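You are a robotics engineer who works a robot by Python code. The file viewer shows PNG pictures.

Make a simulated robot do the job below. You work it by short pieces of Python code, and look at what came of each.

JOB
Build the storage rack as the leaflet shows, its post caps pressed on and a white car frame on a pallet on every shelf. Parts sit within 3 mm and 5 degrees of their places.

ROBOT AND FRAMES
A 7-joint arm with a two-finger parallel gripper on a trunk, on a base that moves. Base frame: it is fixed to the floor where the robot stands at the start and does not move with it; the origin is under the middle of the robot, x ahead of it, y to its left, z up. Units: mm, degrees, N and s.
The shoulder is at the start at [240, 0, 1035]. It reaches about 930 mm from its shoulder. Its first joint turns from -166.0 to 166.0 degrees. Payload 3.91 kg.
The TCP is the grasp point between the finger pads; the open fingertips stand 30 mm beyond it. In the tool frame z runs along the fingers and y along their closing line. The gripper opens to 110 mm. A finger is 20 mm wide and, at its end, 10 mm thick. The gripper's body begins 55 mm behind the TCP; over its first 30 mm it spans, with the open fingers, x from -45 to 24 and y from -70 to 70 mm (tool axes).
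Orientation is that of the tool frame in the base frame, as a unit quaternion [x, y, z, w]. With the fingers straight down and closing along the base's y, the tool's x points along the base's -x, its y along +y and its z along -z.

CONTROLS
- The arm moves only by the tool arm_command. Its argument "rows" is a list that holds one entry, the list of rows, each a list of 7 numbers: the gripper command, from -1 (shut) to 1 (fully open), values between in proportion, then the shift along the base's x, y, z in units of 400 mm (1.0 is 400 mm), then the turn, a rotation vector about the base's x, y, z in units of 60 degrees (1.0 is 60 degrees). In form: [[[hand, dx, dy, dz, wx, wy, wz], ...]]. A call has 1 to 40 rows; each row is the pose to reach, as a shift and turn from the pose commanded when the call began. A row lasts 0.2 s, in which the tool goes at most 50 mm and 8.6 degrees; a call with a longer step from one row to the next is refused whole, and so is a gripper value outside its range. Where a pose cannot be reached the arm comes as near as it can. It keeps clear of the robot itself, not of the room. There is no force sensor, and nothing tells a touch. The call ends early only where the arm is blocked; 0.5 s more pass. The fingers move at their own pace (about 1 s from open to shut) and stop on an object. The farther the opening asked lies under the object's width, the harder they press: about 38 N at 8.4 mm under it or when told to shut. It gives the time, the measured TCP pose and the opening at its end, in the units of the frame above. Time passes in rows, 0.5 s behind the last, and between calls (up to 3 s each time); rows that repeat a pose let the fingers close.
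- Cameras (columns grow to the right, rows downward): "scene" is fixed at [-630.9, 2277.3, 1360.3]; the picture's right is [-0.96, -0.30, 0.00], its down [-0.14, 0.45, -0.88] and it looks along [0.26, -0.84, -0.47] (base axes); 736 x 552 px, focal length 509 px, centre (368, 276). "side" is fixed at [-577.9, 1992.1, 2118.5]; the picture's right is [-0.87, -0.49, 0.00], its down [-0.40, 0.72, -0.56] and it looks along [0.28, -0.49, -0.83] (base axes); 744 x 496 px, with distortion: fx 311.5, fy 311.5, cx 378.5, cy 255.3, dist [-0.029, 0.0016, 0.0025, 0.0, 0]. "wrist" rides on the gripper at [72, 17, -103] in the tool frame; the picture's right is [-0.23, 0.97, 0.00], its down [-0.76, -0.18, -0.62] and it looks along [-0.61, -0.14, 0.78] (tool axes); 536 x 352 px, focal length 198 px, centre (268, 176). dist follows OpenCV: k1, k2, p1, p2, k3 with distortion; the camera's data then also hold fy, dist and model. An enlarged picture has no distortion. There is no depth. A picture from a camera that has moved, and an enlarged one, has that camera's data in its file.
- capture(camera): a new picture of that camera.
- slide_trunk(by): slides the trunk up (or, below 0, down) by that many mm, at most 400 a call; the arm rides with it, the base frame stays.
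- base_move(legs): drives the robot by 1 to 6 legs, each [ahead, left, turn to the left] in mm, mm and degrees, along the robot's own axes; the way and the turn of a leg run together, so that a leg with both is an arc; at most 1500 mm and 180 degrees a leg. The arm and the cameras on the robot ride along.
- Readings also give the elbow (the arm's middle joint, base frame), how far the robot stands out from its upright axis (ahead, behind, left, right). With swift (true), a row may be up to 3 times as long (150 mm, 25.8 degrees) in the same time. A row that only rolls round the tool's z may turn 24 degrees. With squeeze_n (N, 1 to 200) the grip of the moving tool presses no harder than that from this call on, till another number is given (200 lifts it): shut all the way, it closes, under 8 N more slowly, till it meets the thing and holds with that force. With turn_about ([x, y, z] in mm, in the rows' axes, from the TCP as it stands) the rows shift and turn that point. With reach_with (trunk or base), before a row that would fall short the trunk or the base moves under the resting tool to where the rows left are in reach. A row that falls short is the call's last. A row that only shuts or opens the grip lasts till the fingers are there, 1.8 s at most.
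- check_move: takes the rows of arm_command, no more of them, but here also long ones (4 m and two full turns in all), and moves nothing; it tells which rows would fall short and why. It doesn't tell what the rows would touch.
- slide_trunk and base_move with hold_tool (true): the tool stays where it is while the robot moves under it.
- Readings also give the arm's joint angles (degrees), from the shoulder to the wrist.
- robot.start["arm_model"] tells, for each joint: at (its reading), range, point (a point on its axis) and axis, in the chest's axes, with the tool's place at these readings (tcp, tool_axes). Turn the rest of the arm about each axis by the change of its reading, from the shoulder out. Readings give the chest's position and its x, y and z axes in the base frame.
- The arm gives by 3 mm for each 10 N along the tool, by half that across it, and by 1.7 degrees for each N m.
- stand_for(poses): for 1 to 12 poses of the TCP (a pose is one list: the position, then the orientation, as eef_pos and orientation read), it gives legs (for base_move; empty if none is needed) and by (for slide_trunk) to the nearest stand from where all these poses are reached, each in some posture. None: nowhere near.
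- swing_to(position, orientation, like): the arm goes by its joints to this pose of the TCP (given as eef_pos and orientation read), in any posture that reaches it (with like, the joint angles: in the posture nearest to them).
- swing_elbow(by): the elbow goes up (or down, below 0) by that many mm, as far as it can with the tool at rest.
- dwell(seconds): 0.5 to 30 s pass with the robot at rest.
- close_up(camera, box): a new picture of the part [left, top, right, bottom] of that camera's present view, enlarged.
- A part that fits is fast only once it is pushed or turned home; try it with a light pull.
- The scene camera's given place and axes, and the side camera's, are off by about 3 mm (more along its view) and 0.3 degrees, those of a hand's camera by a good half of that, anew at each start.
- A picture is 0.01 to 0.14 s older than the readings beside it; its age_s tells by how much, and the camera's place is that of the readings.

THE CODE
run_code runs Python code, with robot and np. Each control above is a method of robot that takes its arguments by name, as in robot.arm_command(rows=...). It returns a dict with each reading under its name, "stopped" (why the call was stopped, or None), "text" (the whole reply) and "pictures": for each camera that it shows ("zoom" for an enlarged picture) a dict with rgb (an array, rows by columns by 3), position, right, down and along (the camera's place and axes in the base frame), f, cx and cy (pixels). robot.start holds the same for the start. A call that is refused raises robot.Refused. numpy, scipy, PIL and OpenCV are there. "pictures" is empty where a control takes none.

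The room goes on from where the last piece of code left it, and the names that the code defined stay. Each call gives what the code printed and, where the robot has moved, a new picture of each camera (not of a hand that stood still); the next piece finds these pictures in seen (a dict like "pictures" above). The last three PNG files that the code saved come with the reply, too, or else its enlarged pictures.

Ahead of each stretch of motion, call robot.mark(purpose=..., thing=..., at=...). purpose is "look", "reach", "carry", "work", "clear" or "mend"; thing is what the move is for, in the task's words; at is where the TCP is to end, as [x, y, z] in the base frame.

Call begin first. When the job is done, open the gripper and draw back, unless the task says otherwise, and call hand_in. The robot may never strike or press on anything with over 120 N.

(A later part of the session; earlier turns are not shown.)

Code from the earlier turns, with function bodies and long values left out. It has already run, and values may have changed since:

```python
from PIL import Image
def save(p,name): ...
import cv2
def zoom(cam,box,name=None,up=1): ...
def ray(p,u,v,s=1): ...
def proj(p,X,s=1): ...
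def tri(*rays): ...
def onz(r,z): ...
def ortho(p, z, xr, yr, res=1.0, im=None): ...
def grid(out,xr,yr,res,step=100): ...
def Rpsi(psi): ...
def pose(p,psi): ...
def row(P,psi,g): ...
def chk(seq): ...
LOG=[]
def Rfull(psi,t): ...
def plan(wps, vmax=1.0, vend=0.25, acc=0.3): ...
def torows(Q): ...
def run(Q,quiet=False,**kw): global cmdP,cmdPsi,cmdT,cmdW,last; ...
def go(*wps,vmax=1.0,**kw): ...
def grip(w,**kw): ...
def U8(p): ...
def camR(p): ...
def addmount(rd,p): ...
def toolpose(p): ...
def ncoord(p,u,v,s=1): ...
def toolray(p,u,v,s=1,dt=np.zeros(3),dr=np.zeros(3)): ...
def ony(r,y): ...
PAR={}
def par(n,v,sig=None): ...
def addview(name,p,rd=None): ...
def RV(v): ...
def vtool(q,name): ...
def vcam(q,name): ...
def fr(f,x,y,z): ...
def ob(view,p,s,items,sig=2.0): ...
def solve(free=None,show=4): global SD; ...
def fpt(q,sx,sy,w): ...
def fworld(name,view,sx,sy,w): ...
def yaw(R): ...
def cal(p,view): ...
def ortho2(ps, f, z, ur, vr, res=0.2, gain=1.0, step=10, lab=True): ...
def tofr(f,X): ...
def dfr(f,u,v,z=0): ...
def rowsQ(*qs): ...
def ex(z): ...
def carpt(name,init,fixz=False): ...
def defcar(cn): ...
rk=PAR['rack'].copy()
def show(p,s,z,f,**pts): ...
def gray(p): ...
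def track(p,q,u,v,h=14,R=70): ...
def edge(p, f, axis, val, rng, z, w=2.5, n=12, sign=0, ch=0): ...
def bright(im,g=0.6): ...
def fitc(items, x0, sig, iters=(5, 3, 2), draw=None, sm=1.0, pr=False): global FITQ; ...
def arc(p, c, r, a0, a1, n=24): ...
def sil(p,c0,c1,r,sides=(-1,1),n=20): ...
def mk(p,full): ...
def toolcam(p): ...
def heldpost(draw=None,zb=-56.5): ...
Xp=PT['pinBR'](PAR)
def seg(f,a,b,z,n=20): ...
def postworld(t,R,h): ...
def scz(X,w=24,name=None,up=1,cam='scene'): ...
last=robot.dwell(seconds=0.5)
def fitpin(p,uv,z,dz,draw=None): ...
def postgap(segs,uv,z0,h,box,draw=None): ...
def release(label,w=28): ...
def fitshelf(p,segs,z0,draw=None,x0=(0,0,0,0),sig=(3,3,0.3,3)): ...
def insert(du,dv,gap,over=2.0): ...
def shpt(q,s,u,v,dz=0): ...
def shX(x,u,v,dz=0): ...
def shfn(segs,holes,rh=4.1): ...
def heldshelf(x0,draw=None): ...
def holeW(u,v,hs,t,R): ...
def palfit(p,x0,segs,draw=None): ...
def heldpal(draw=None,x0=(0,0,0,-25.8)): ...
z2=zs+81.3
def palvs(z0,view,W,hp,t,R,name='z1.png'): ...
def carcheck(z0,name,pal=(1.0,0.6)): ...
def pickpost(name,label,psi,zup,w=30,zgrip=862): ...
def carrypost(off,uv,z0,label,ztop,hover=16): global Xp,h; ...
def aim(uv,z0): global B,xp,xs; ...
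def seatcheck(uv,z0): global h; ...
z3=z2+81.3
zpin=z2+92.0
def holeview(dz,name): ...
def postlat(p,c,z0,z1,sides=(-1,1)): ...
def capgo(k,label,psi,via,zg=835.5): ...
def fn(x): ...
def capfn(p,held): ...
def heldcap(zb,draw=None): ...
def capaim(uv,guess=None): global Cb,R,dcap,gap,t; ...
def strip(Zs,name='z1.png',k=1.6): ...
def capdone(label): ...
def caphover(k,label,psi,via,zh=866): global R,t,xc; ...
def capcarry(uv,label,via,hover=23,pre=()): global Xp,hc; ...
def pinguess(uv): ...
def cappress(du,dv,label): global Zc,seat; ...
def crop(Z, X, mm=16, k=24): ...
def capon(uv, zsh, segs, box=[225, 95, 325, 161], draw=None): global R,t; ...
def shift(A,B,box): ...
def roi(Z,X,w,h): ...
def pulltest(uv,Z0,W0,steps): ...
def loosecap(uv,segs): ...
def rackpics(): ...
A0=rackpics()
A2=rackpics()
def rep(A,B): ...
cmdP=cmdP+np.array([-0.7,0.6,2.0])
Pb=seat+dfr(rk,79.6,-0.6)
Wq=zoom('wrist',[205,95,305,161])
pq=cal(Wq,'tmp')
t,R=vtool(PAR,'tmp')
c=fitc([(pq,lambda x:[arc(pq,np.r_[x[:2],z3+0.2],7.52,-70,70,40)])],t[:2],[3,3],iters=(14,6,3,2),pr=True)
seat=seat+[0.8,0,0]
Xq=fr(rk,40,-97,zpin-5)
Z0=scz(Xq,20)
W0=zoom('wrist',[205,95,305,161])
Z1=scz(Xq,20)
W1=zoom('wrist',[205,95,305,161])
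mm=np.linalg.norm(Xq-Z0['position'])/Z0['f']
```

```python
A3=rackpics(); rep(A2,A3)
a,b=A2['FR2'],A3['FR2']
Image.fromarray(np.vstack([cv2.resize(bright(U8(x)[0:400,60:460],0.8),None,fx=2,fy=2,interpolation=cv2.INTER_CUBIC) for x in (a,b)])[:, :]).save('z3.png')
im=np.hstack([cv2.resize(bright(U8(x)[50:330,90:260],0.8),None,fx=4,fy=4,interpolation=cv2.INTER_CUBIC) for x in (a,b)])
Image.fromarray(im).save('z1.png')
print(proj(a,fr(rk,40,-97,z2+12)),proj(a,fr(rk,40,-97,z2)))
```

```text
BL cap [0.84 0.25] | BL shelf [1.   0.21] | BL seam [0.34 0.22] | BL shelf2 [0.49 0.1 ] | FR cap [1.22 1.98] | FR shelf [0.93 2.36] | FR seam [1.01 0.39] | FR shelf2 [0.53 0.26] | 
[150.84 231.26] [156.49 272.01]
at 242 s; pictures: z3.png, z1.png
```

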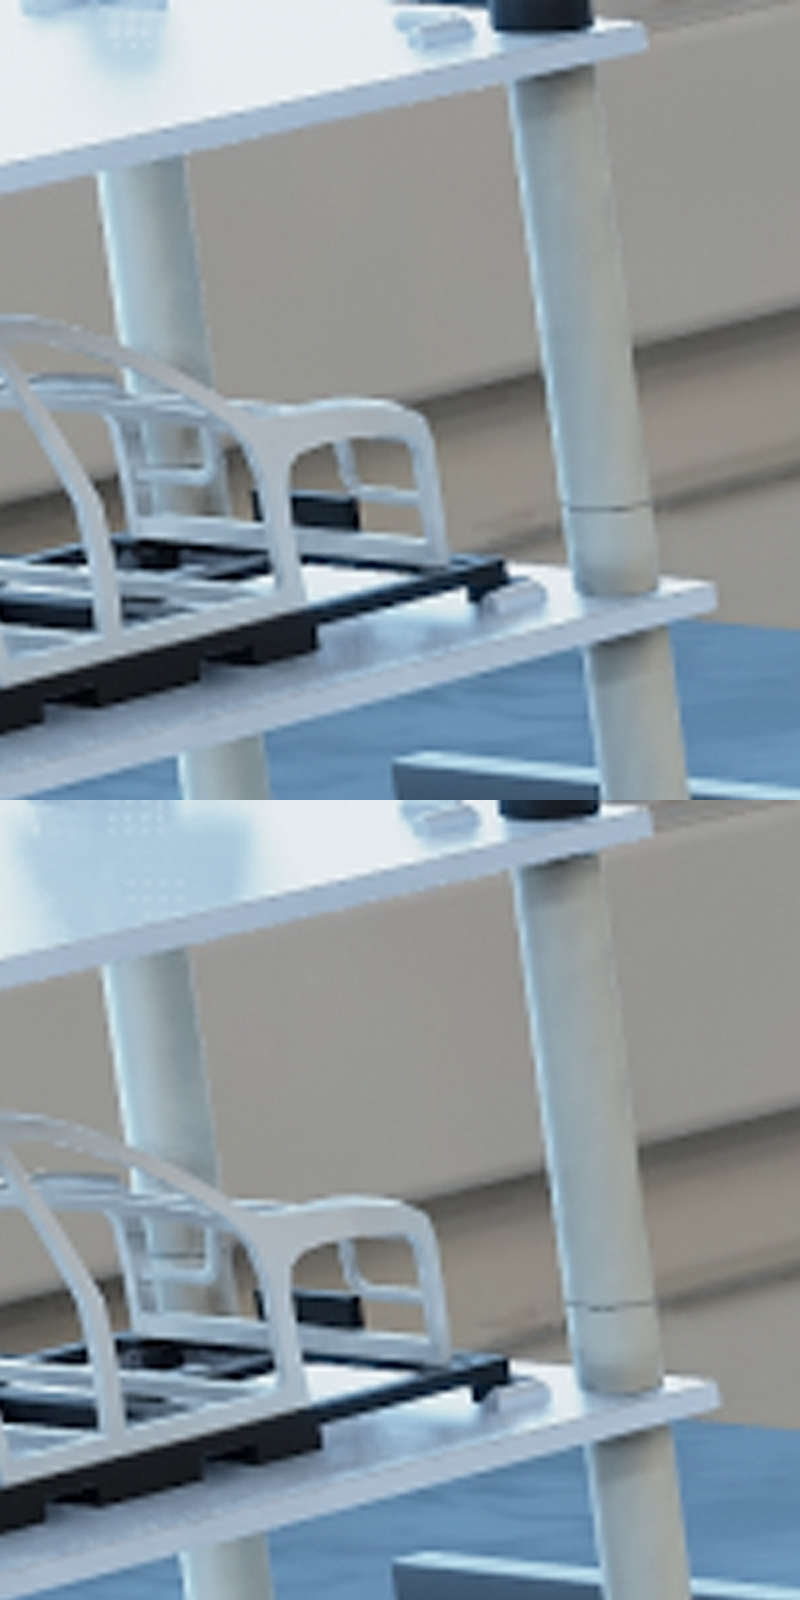

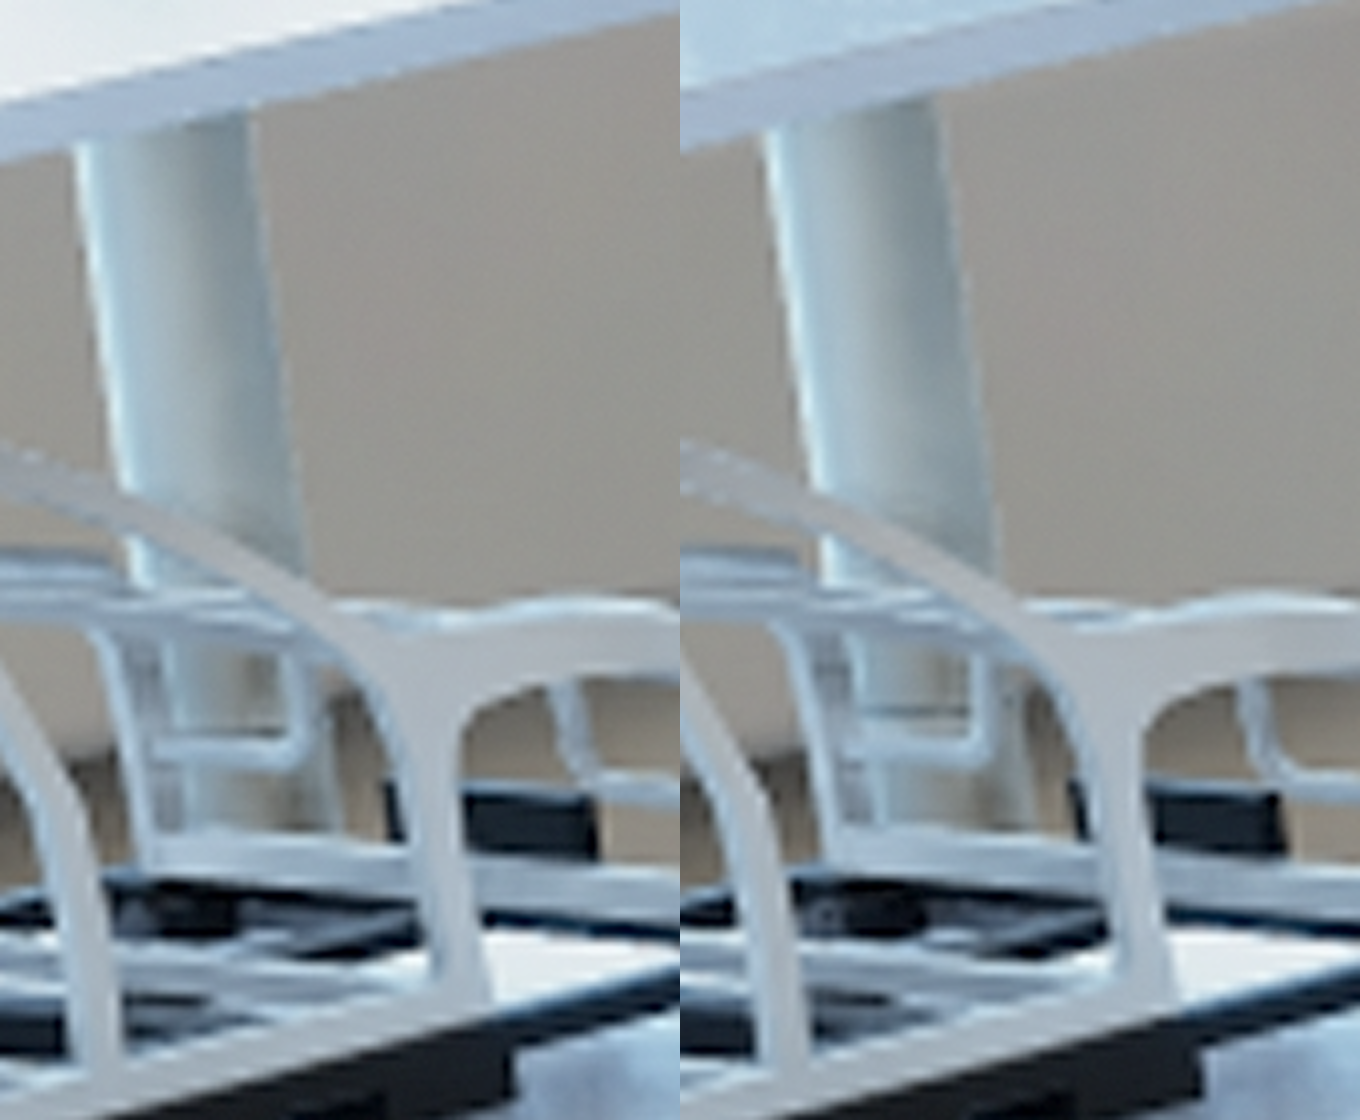

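```python
run(rowsQ((seat+[0,0,0.5],0),(seat+[0,0,-1.5],0)))
robot.mark(purpose='clear',thing='second post cap',at=[873.4,52.0,1038.0])
run(rowsQ((seat+[0,0,-0.5],0),(seat+[0,0,-0.5],26)))
robot.mark(purpose='mend',thing='third post cap',at=[794.6,62.3,1012.6])
Pf=np.r_[795.2,63.3,1014.3]
go(dict(P=np.r_[seat[:2],1040],r=8,v=0.4),dict(P=np.r_[Pf[:2],1040],r=8,v=0.6),dict(P=Pf+[0,0,12],v=0.2,r=2),dict(P=Pf,v=0.15))
def capoff(box=[225,95,325,161],name=None):
    global t,R
    Wq=zoom('wrist',box,name); addview('tmp',Wq,last); pq=cal(Wq,'tmp'); t,R=vtool(PAR,'tmp')
    c=fitc([(pq,lambda x:[arc(pq,np.r_[x[:2],z3+0.2],7.52,-70,70,40)])],t[:2],[3,3],iters=(14,6,3,2),pr=True); print('cap - tcp',c-t[:2],t); return c-t[:2]
d=capoff(name='z2.png')
print(robot.check_move(rows=[torows(np.array([np.r_[Pf,-61,0,0,0,26]]))])['text'])
A4=rackpics(); rep(A0,A4)
```

```text
t=242.3 n=2 cmd [ 873.44   53.53 1012.5 ] psi -96.40 | err [-0.14 -0.63 -0.6 ] rot [-0.02 -0.32  0.08] w=14.6 elbow [601.3, -190.8, 1246.2] j [79.2, 104.1, -86.7, 126.9, -77.0, 84.0, -36.4] 
t=243.3 n=2 cmd [ 873.44   53.53 1013.5 ] psi -96.40 | err [-0.24 -0.53 -1.6 ] rot [-0.09 -0.24  0.08] w=25.3 elbow [601.3, -190.8, 1246.2] j [79.3, 104.2, -86.7, 127.0, -77.0, 84.0, -36.4] 
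t=245.4 n=8 cmd [ 795.2   63.3 1014.3] psi -96.40 | err [-0.3 -1.9 -2.3] rot [-0.09 -0.24 -0.08] w=25.3 elbow [544.6, -198.5, 1250.7] j [89.1, 104.4, -82.7, 140.8, -75.6, 83.3, -32.0] 
[794.78  61.66] (40, 0.13, 1.0, array([0.04, 0.03]))
cap - tcp [-0.57  0.25] [ 795.34   61.4  1012.16]
every row is in reach
BL cap [ 0.16 -0.11] | BL shelf [ 0.24 -0.01] | BL seam [0.41 0.  ] | BL shelf2 [-0.08 -0.01] | FR cap [ 0.55 -0.1 ] | FR shelf [-0.83  0.95] | FR seam [0.11 0.03] | FR shelf2 [-0.18  0.  ] |
at 245 s; pictures: scene, wrist, side, z2.png
```

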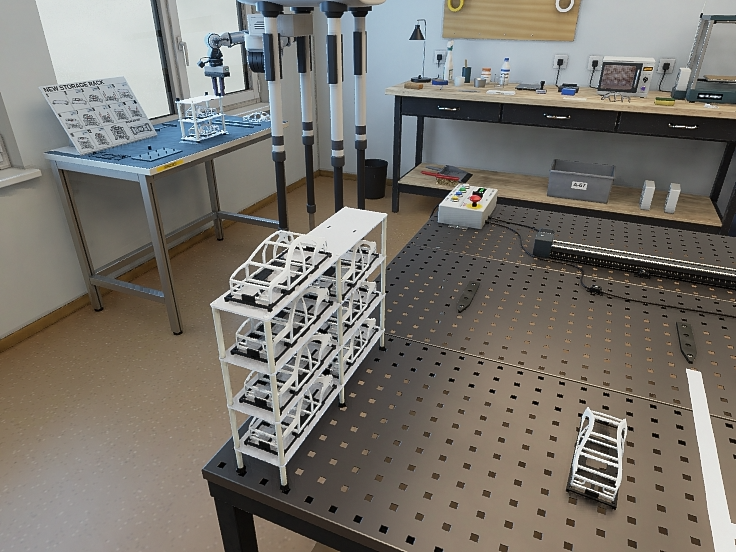

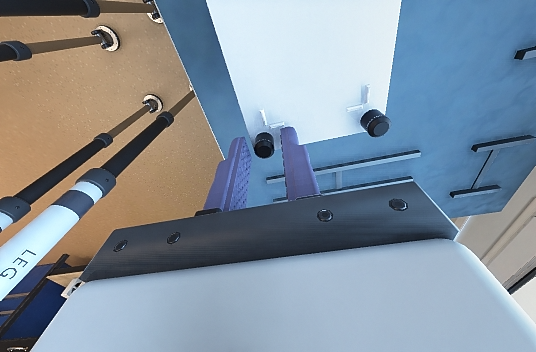

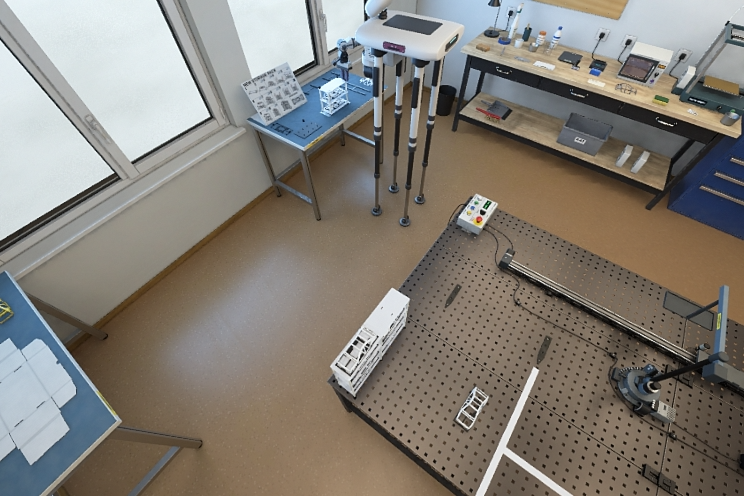

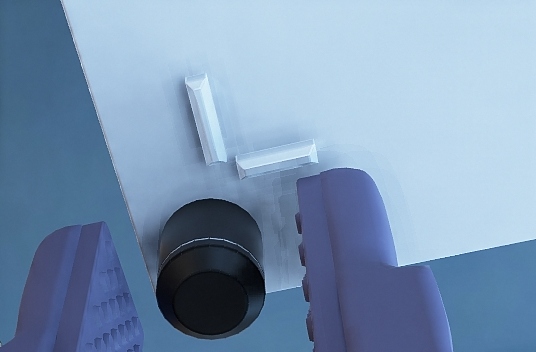

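```python
seat=Pf+[-0.5,0.2,0]
robot.mark(purpose='work',thing='third post cap',at=[794.8,61.7,1012.0])
run(rowsQ((seat,25.3),(seat,0)),squeeze_n=38)
Q=[np.r_[seat+[0,0,-dz],ps,0,0,0,0] for dz,ps in [(3,-96.4),(6,-96.4),(7.5,-95),(7.5,-91),(7.5,-86),(7.5,-81),(7.5,-76),(7.5,-71),(7.5,-66),(7.5,-62),(7.5,-61)]]
run(np.array(Q)); Zp=scz(Xp+[0,0,-5],20)
hc=heldcap(-34.0)
dzs=(-34.3-hc[2])
run(rowsQ((seat+[0,0,-4+dzs],0),(seat+[0,0,dzs],0)))
seat=seat+[0,0,dzs]
Z0=scz(Xp+[0,0,-5],20); W0=zoom('wrist',[225,95,325,161])
pulltest((-40,-97),Z0,W0,[1.8,2.8])
```

```text
t=246.3 n=2 cmd [ 794.7   63.5 1014.3] psi -96.40 | err [ 0.4 -2.2 -1.9] rot [-0.09 -0.24 -0.08] w=13.9 elbow [543.4, -197.0, 1249.6] j [89.1, 104.4, -82.7, 140.8, -75.6, 83.3, -32.0] 
t=248.8 n=11 cmd [ 794.7   63.5 1006.8] psi -61.00 | err [-0.1 -2.9  4.6] rot [ 0.12 -0.47 -0.18] w=13.5 elbow [547.5, -203.1, 1226.2] j [88.5, 100.9, -82.0, 140.7, -77.1, 86.3, -66.5] 
[ -0.21  -0.06 -32.94] (77, 0.37, 0.77, array([0.15, 0.06, 0.28]))
t=249.6 n=2 cmd [ 794.7    63.5  1012.94] psi -61.00 | err [-0.1  -2.4  -1.14] rot [ 0.    0.   -0.02] w=13.5 elbow [551.2, -202.0, 1229.4] j [88.4, 101.0, -81.8, 140.6, -76.7, 86.6, -66.6] 
t=250.4 n=1 cmd [ 794.7    63.5  1014.74] psi -61.00 | err [-1.5  -2.4  -2.34] rot [-0.16 -0.04  0.07] w=13.4 elbow [545.3, -205.6, 1229.4] j [88.5, 101.1, -81.6, 140.8, -76.6, 86.7, -66.7] 
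dz 1.8 finger rise 1.07 shelf rise -0.06 wrist px [ 4.72 -2.52]
at 250 s; pictures: scene, wrist, side, z1.png
```

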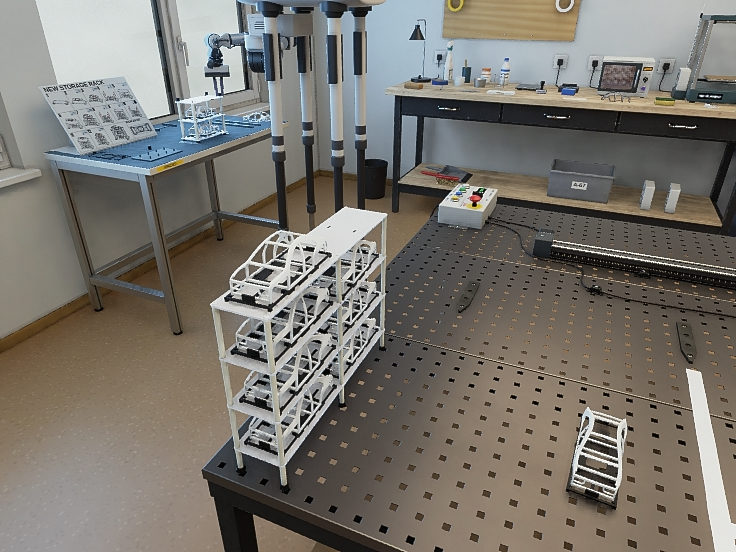

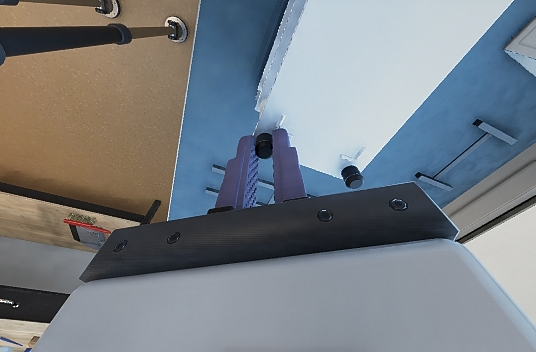

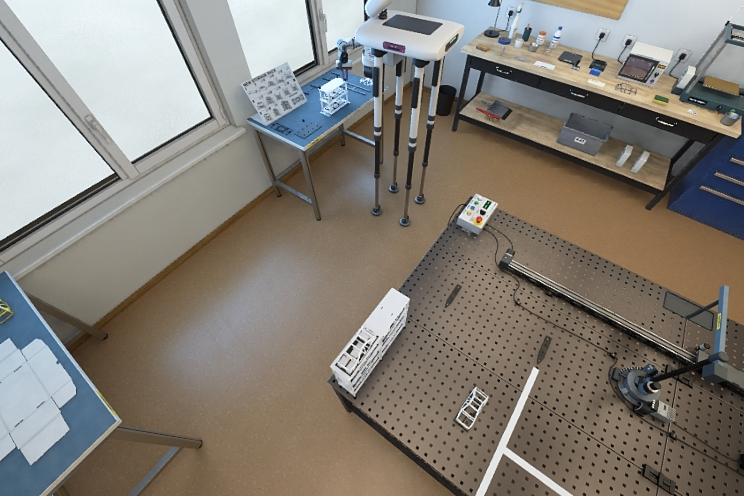

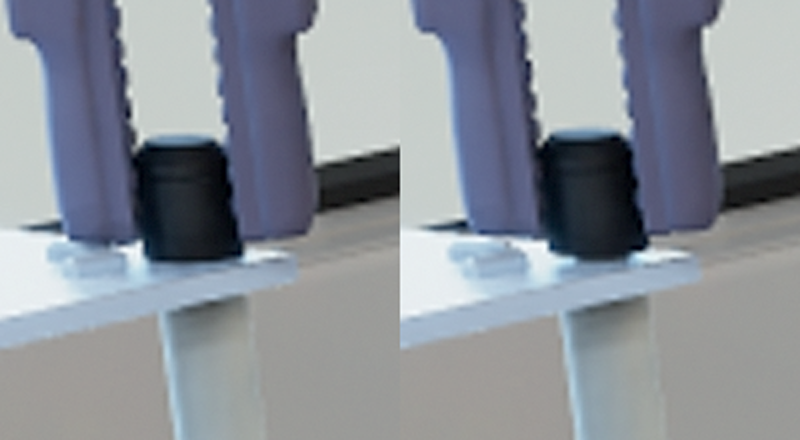

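```python
uv=(-40,97); Xp=fr(rk,uv[0],uv[1],zpin); err=np.array([-0.3,-1.0,-1.8])
hov=Xp+dfr(rk,-hc[1],hc[0],20-hc[2])-err
robot.mark(purpose='carry',thing='third post cap',at=[float(Xp[0]),float(Xp[1]),float(z3-hc[2])])
go(dict(P=cmdP+[0,0,16],v=0.2,r=2),dict(P=np.r_[cmdP[:2],1062],v=0.6,r=18),dict(P=np.r_[hov[:2],1062],psi=rk[2]-90,r=12),dict(P=hov+[0,0,4],v=0.3,r=2),dict(P=hov,v=0.06))
hc=heldcap(hc[2])
g=pinguess(uv); print(g)
Z=capaim(uv,g)
Wq=zoom('wrist',[225,85,325,151],'z2.png',2)
```

```text
t=252.9 n=10 cmd [ 816.08  254.82 1043.35] psi -96.40 | err [-0.28 -2.52 -2.25] rot [-0.09 -0.08 -0.08] w=13.4 elbow [739.9, -99.0, 1267.5] j [52.2, 107.9, -79.8, 135.1, -70.2, 84.4, -0.3] 
[ -0.16  -0.07 -32.98] (76, 0.38, 0.75, array([0.08, 0.05, 0.15]))
[np.float64(1.0000000000000036), np.float64(0.20000000000000284)]
scene [-0.48 -0.92] (24, 0.37, 0.79) [ 0.   -0.35] (14, 0.23, 1.0) gap 20.32 pin [ 0.96 -0.1 ] (42, 0.32, 0.69) pin-cap [0.35 1.61]
at 253 s; pictures: scene, wrist, side, z1.png, z2.png
```

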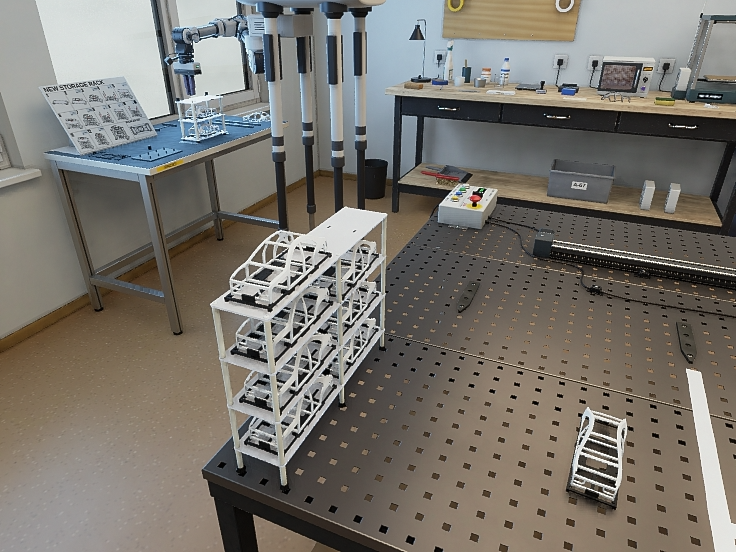

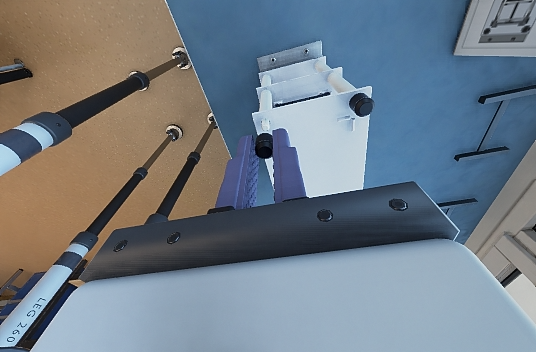

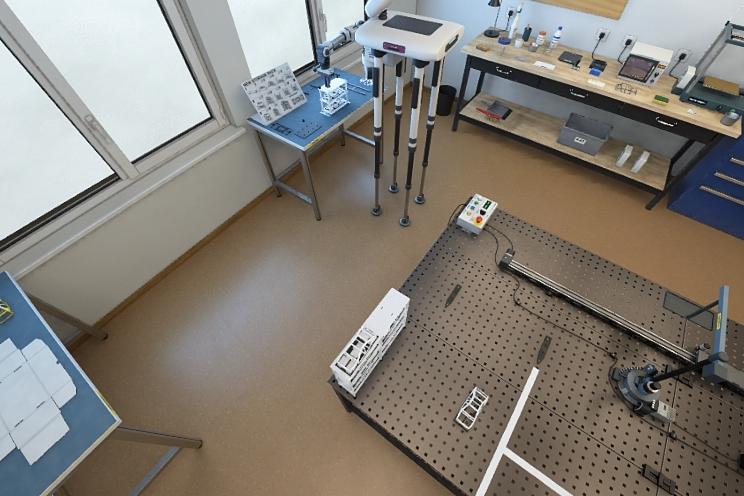

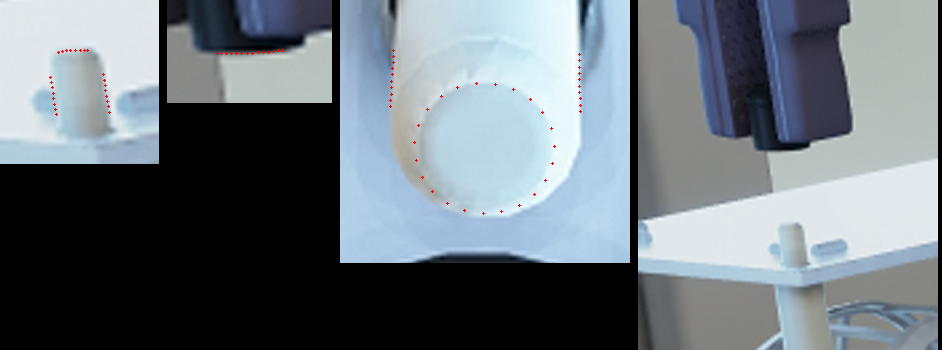

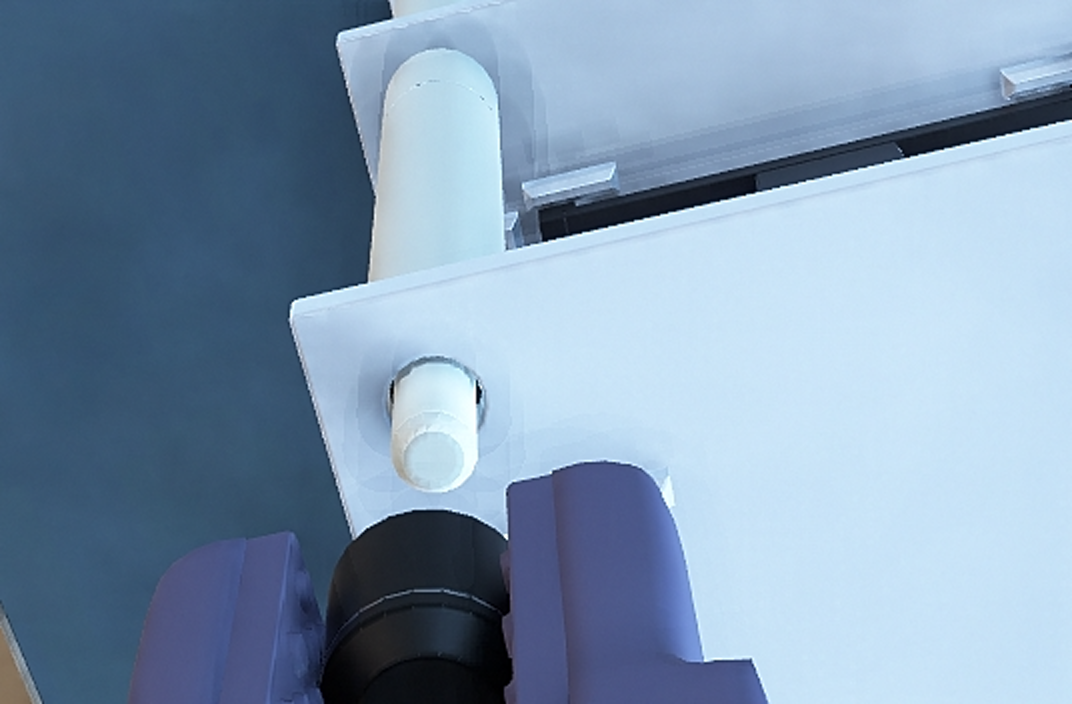

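```python
SEG_FL=[((-50,88),(-50,104)),((-44,107.1),(10,107.1))]
P1=cmdP+dfr(rk,0.3,1.7); seat=np.r_[P1[:2],z3-hc[2]+1.7]
go(dict(P=P1+[0,0,-14],v=0.25,r=2),dict(P=seat+[0,0,1.3],v=0.09))
Zc=[scz(Xp+[0,0,-5],20)]
c,Wq=capon(uv,z3+0.2,[((-50,96),(-50,105)),((-44,107.1),(10,107.1))],draw='z2.png')
assert last['eef_pos'][2]<z3-hc[2]+3.5
robot.mark(purpose='work',thing='third post cap',at=[float(Xp[0]),float(Xp[1]),float(z3-hc[2])])
go(dict(P=seat+[0,0,-8.3],v=0.08))
h1=heldcap(hc[2]); dzs=hc[2]-h1[2]; seat=seat+[0,0,dzs]; hc=h1
run(rowsQ((seat+[0,0,-4],0),(seat,0)))
Z0=scz(Xp+[0,0,-5],20); W0=zoom('wrist',[225,95,325,161])
pulltest(uv,Z0,W0,[2.0,3.0])
```

```text
t=254.3 n=5 cmd [ 816.57  256.48 1013.88] psi -96.40 | err [-0.17 -1.38 -3.08] rot [-0.09 -0.08 -0.08] w=13.4 elbow [750.8, -97.3, 1258.3] j [50.9, 106.4, -84.7, 135.9, -74.8, 82.0, 0.9] 
[ 0.29  1.48 -0.19 -0.  ] (30, 0.2, 0.8, array([0.3 , 0.07, 0.16, 0.01]))
cap on shelf [-39.84  95.77] height 0.09243789638003364
t=255.3 n=3 cmd [ 816.57  256.48 1004.28] psi -96.40 | err [-0.27 -1.58  6.02] rot [-0.18 -0.31  0.08] w=13.4 elbow [748.0, -98.3, 1258.3] j [50.8, 106.4, -85.1, 136.0, -75.3, 81.7, 1.1] 
[ -0.12  -0.08 -33.01] (73, 0.3, 0.81, array([0.08, 0.04, 0.15]))
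t=256.0 n=2 cmd [ 816.57  256.48 1012.61] psi -96.40 | err [-1.27 -0.28 -1.11] rot [-0.09 -0.08  0.08] w=13.4 elbow [747.3, -96.1, 1259.8] j [51.0, 106.5, -84.7, 136.2, -74.8, 81.9, 1.1] 
t=256.6 n=1 cmd [ 816.57  256.48 1014.61] psi -96.40 | err [-1.47 -2.78 -1.81] rot [-0.16  0.01  0.08] w=13.4 elbow [746.2, -96.9, 1259.4] j [51.0, 106.5, -84.6, 136.1, -74.6, 81.9, 1.0] 
dz 2.0 finger rise 0.86 shelf rise 0.09 wrist px [ 0.53 -2.22]
at 257 s; pictures: scene, wrist, side, z2.png, z1.png
```

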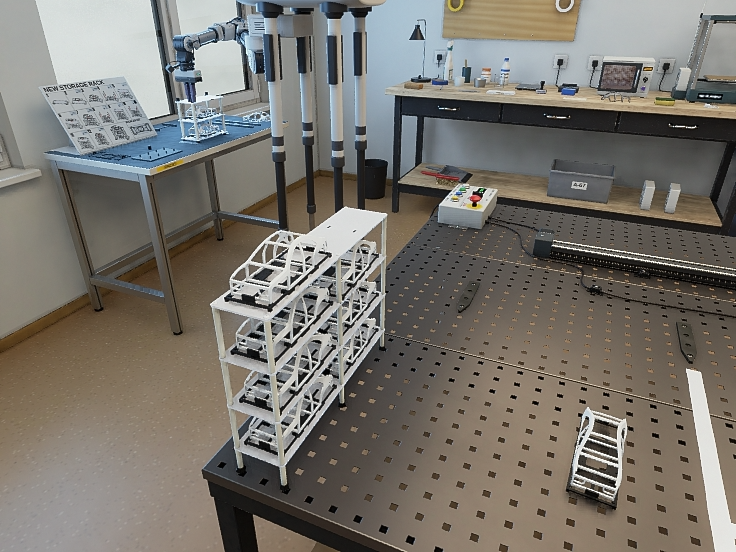

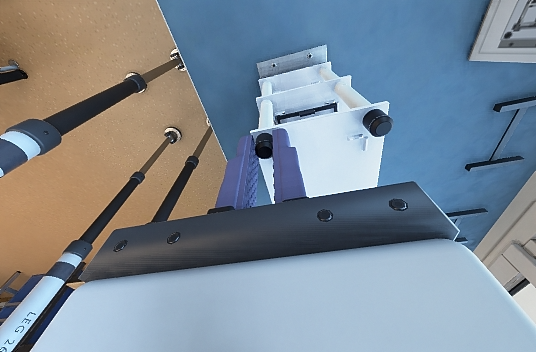

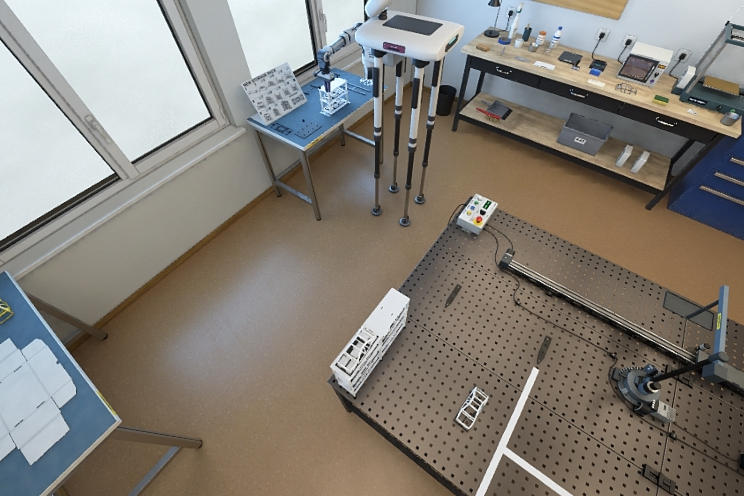

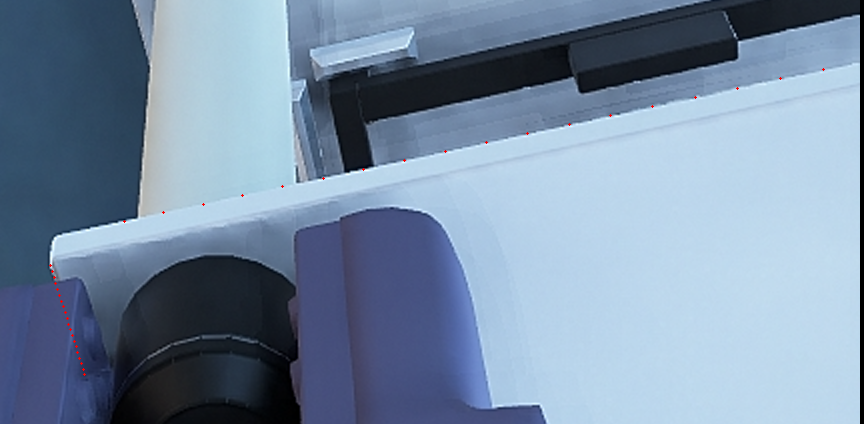

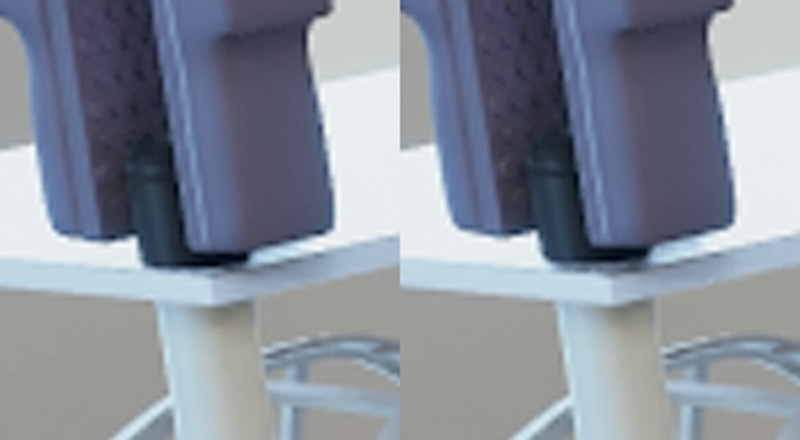

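```python
Wa=zoom('wrist',[225,85,305,165],'z1.png',2); Wb=zoom('wrist',[325,65,405,145],'z2.png',2)
S=scz(np.array([950,0,810]),130,'z3.png',2,cam='side')
k=0
for i in range(1,len(LOG)):
    w0,w1=LOG[i-1][4],LOG[i][4]
    if (w0>17 and w1<15.5 and w1>5) or (w0<15.5 and w1>17): print(i,'close' if w1<w0 else 'open ',LOG[i][0],round(LOG[i][1],1),w1)
```

```text
14 close [870.21 427.45 862.3 ] -96.5 12.0
22 open  [873.99  53.74 869.8 ] -96.4 27.9
24 close [816.95 432.3  862.6 ] -96.5 11.8
27 open  [794.62  61.82 871.56] -96.4 27.9
29 close [875.79 472.62 862.6 ] -96.5 12.1
32 open  [895.19 245.35 870.28] -96.4 27.8
34 close [821.39 478.1  862.6 ] -96.5 12.0
37 open  [816.04 255.61 871.02] -96.4 27.8
59 close [880.19 516.93 862.3 ] -186.5 12.0
62 open  [873.98  52.63 950.34] -96.4 28.1
64 close [825.76 522.46 862.3 ] -96.5 12.2
67 open  [793.54  62.12 950.03] -96.4 28.0
69 close [885.27 561.76 862.3 ] -96.5 11.6
72 open  [895.75 245.86 949.99] -96.4 28.0
74 close [831.64 568.24 862.3 ] -96.5 11.9
77 open  [815.26 253.93 950.11] -96.4 27.6
86 close [1045.47  117.31  834.93] -96.4 13.9
91 open  [ 896.93  246.12 1010.66] -96.4 31.9
94 close [1128.34 -116.67  835.56] -96.4 13.8
99 open  [ 873.92   52.46 1011.2 ] -96.4 31.9
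102 close [722.31 -27.33 834.85] -66.0 13.8
118 open  [ 793.69   61.7  1009.3 ] -96.4 23.8
123 open  [ 793.69   61.7  1029.5 ] -96.4 25.9
125 close [ 794.19   61.7  1013.3 ] -96.4 14.2
136 open  [ 795.5    63.47 1013.64] -96.4 23.8
141 open  [ 795.5   63.3 1030. ] -96.4 25.8
143 close [ 794.9   63.7 1013.5] -96.4 14.5
146 open  [ 794.9   63.7 1013. ] -96.4 25.8
149 close [ 873.44   53.53 1014.  ] -96.4 14.7
152 open  [ 873.44   53.53 1013.5 ] -96.4 25.3
154 close [ 794.7   63.5 1014.3] -96.4 13.9
at 257 s; pictures: z1.png, z2.png, z3.png
```

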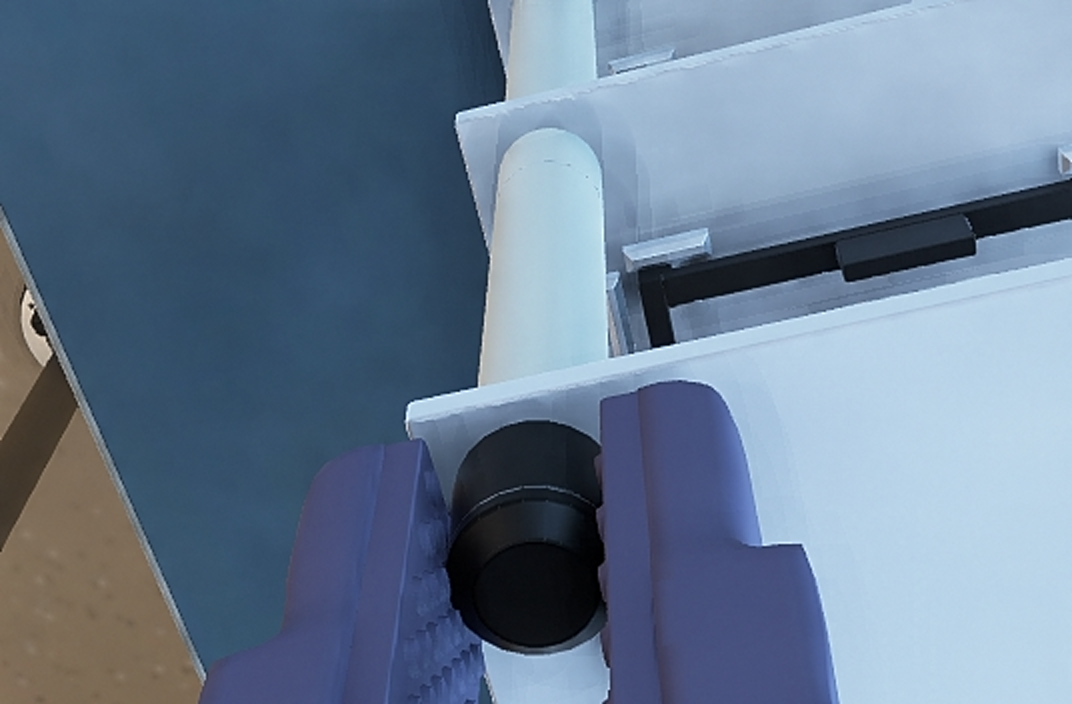

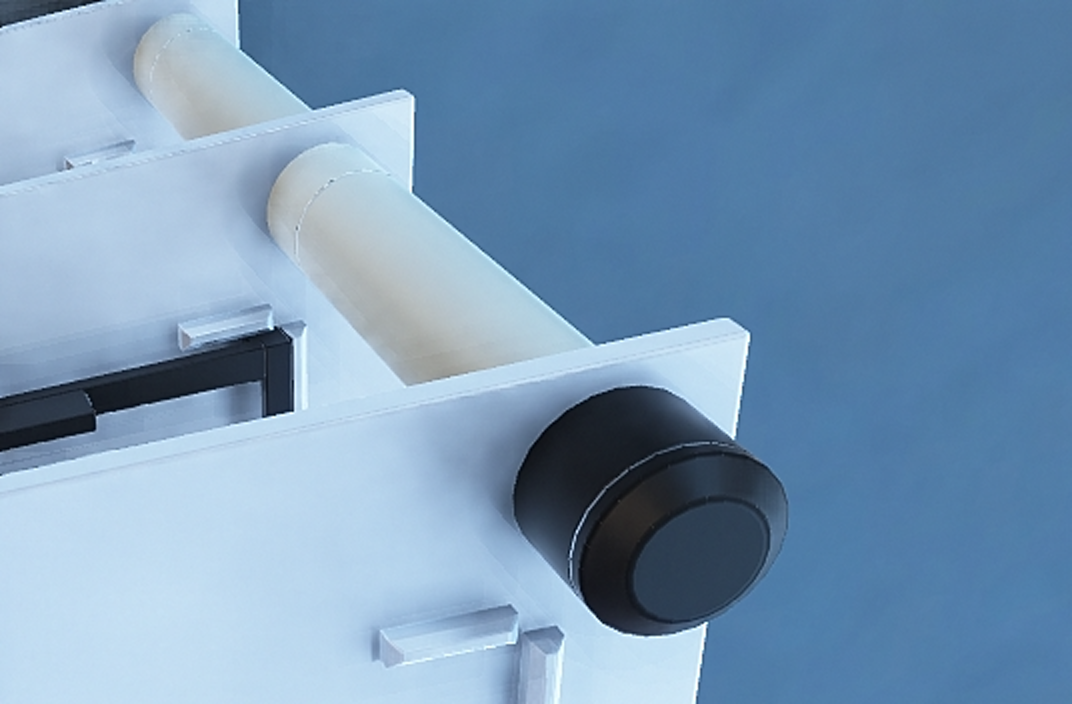

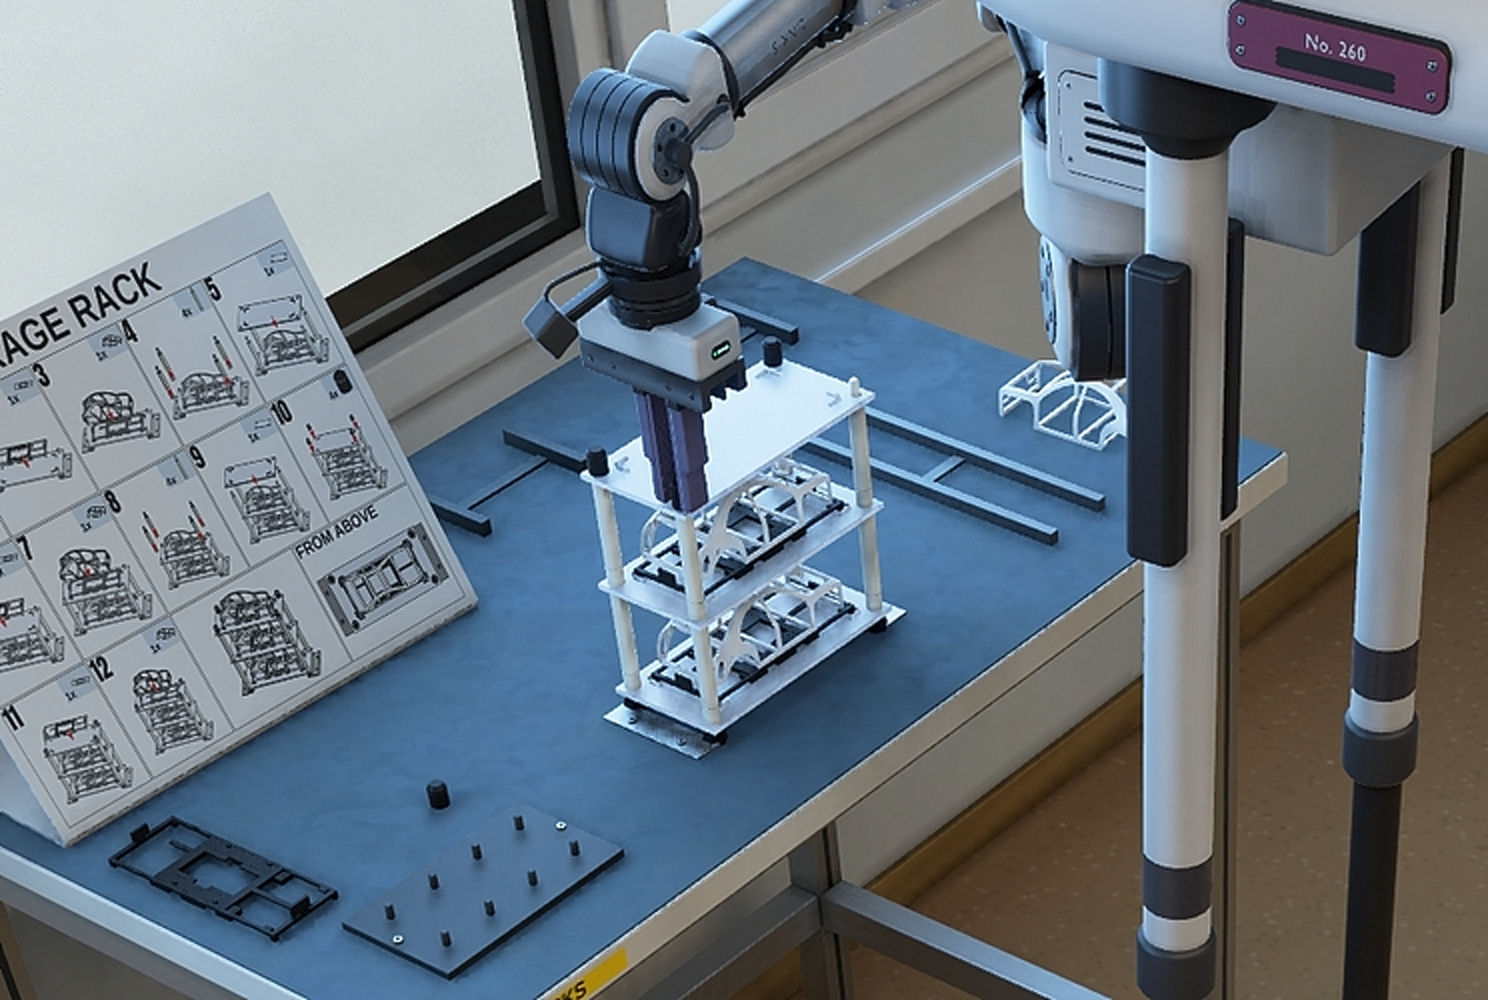

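```python
def coax(Z,uv,tag='',zlo=-55):
    X=fr(rk,uv[0],uv[1],z3); d=X-Z['position']; n=np.array([d[1],-d[0],0]); n/=np.linalg.norm(n)
    a=fitc([(Z,lambda x:sil(Z,X+n*x[0]+[0,0,2],X+n*x[0]+[0,0,10.5],x[1],n=25))],[0,7.5],[4,1],iters=(8,5,3),sm=1.2); qa=FITQ[:3]
    b=fitc([(Z,lambda x:sil(Z,X+n*(x[0]+x[2]*zlo/100)+[0,0,zlo],X+n*(x[0]-x[2]*0.1)+[0,0,-10],x[1],n=60))],[0,6.5,0],[4,1,3],iters=(8,5,3),sm=1.2); qb=FITQ[:3]
    print(tag,'cap',a,qa,'post',b,qb,'cap-post %.2f'%(a[0]-b[0]-b[2]*0.05))
for nm,A in (('A0',A0),('A2',A2),('A3',A3)):
    coax(A['FR'],(-40,-97),nm+' FR'); coax(A['top'],(40,97),nm+' BL'); coax(A['FR'],(40,-97),nm+' BR')
pa=cal(Wa,'tmp'); addview('tmp',Wa,last); pa=cal(Wa,'tmp'); pb=cal(Wb,'tmp'); t,R=vtool(PAR,'tmp')
for p_,uv_,held in ((pa,(-40,97),True),(pb,(40,97),False)):
    X=fr(rk,*uv_,z3); d=X-p_['position']; n=np.array([d[1],-d[0],0]); n/=np.linalg.norm(n)
    b=fitc([(p_,lambda x:sil(p_,X+n*(x[0]-x[2]*0.62)+[0,0,-62],X+n*(x[0]-x[2]*0.3)+[0,0,-30],x[1],n=60))],[0,6.5,0],[4,1,3],iters=(14,8,5,3),sm=1.0,pr=True)
    zc=z3+(1.0 if held else 0.2)
    c=fitc([(p_,lambda x:[arc(p_,np.r_[x[:2],zc],7.52,-50,50,40)])],X[:2],[3,3],iters=(18,8,3,2),pr=True)
    print(uv_,'cap lateral',(np.r_[c,0]-X*[1,1,0])@n,'post',b[0],n)
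Image.fromarray(np.zeros((8,8,3),np.uint8)).save('z1.png')
```

```text
A0 FR cap [-1.34  6.96] (45, 1.12, 0.47) post [-0.65  6.68 -0.33] (118, 0.38, 0.91) cap-post -0.67
A0 BL cap [-0.36  6.9 ] (50, 0.21, 0.98) post [-0.57  6.62  0.35] (119, 0.35, 0.87) cap-post 0.19
A0 BR cap [0.05 7.28] (50, 0.22, 1.0) post [-0.56  6.3  -0.34] (82, 0.39, 0.85) cap-post 0.62
A2 FR cap [-1.1   7.51] (47, 1.25, 0.47) post [-0.45  6.67  0.24] (117, 0.34, 0.91) cap-post -0.66
A2 BL cap [-0.27  6.9 ] (50, 0.18, 0.98) post [-0.47  6.63  0.15] (118, 0.35, 0.88) cap-post 0.19
A2 BR cap [0.27 7.28] (50, 0.25, 1.0) post [-0.24  6.31  0.26] (82, 0.4, 0.83) cap-post 0.50
A3 FR cap [0.11 7.01] (44, 0.59, 0.7) post [0.4  6.65 0.58] (119, 0.36, 0.94) cap-post -0.32
A3 BL cap [0.48 6.92] (50, 0.22, 1.0) post [0.25 6.63 0.53] (118, 0.34, 0.87) cap-post 0.21
A3 BR cap [0.75 7.19] (49, 0.52, 0.73) post [ 0.36  6.35 -0.55] (82, 0.46, 0.82) cap-post 0.42
[-0.24  6.49  0.5 ] (113, 0.22, 0.94, array([0.13, 0.03, 0.29]))
[815.54 253.75] (40, 0.17, 0.97, array([0.07, 0.04]))
(-40, 97) cap lateral 0.08746059920960761 post -0.24163784386764084 [-0.93  0.36  0.  ]
[0.06 6.44 0.03] (117, 0.07, 0.98, array([0.09, 0.02, 0.19]))
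[895.6  244.42] (40, 0.14, 1.0, array([0.06, 0.05]))
(40, 97) cap lateral 0.08818681436145137 post 0.061728278348594234 [-0.83 -0.56  0.  ]
at 257 s; pictures: z1.png
```

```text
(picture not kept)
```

```python
S=scz(np.array([1180,330,940]),100,'z1.png',2)
S2=scz(np.array([1180,330,940]),70,'z2.png',2,cam='side')
robot.capture(camera='wrist')
W=zoom('wrist',[440,0,536,64],'z3.png',2)
```

```text
at 257 s; pictures: z1.png, z2.png, z3.png
```

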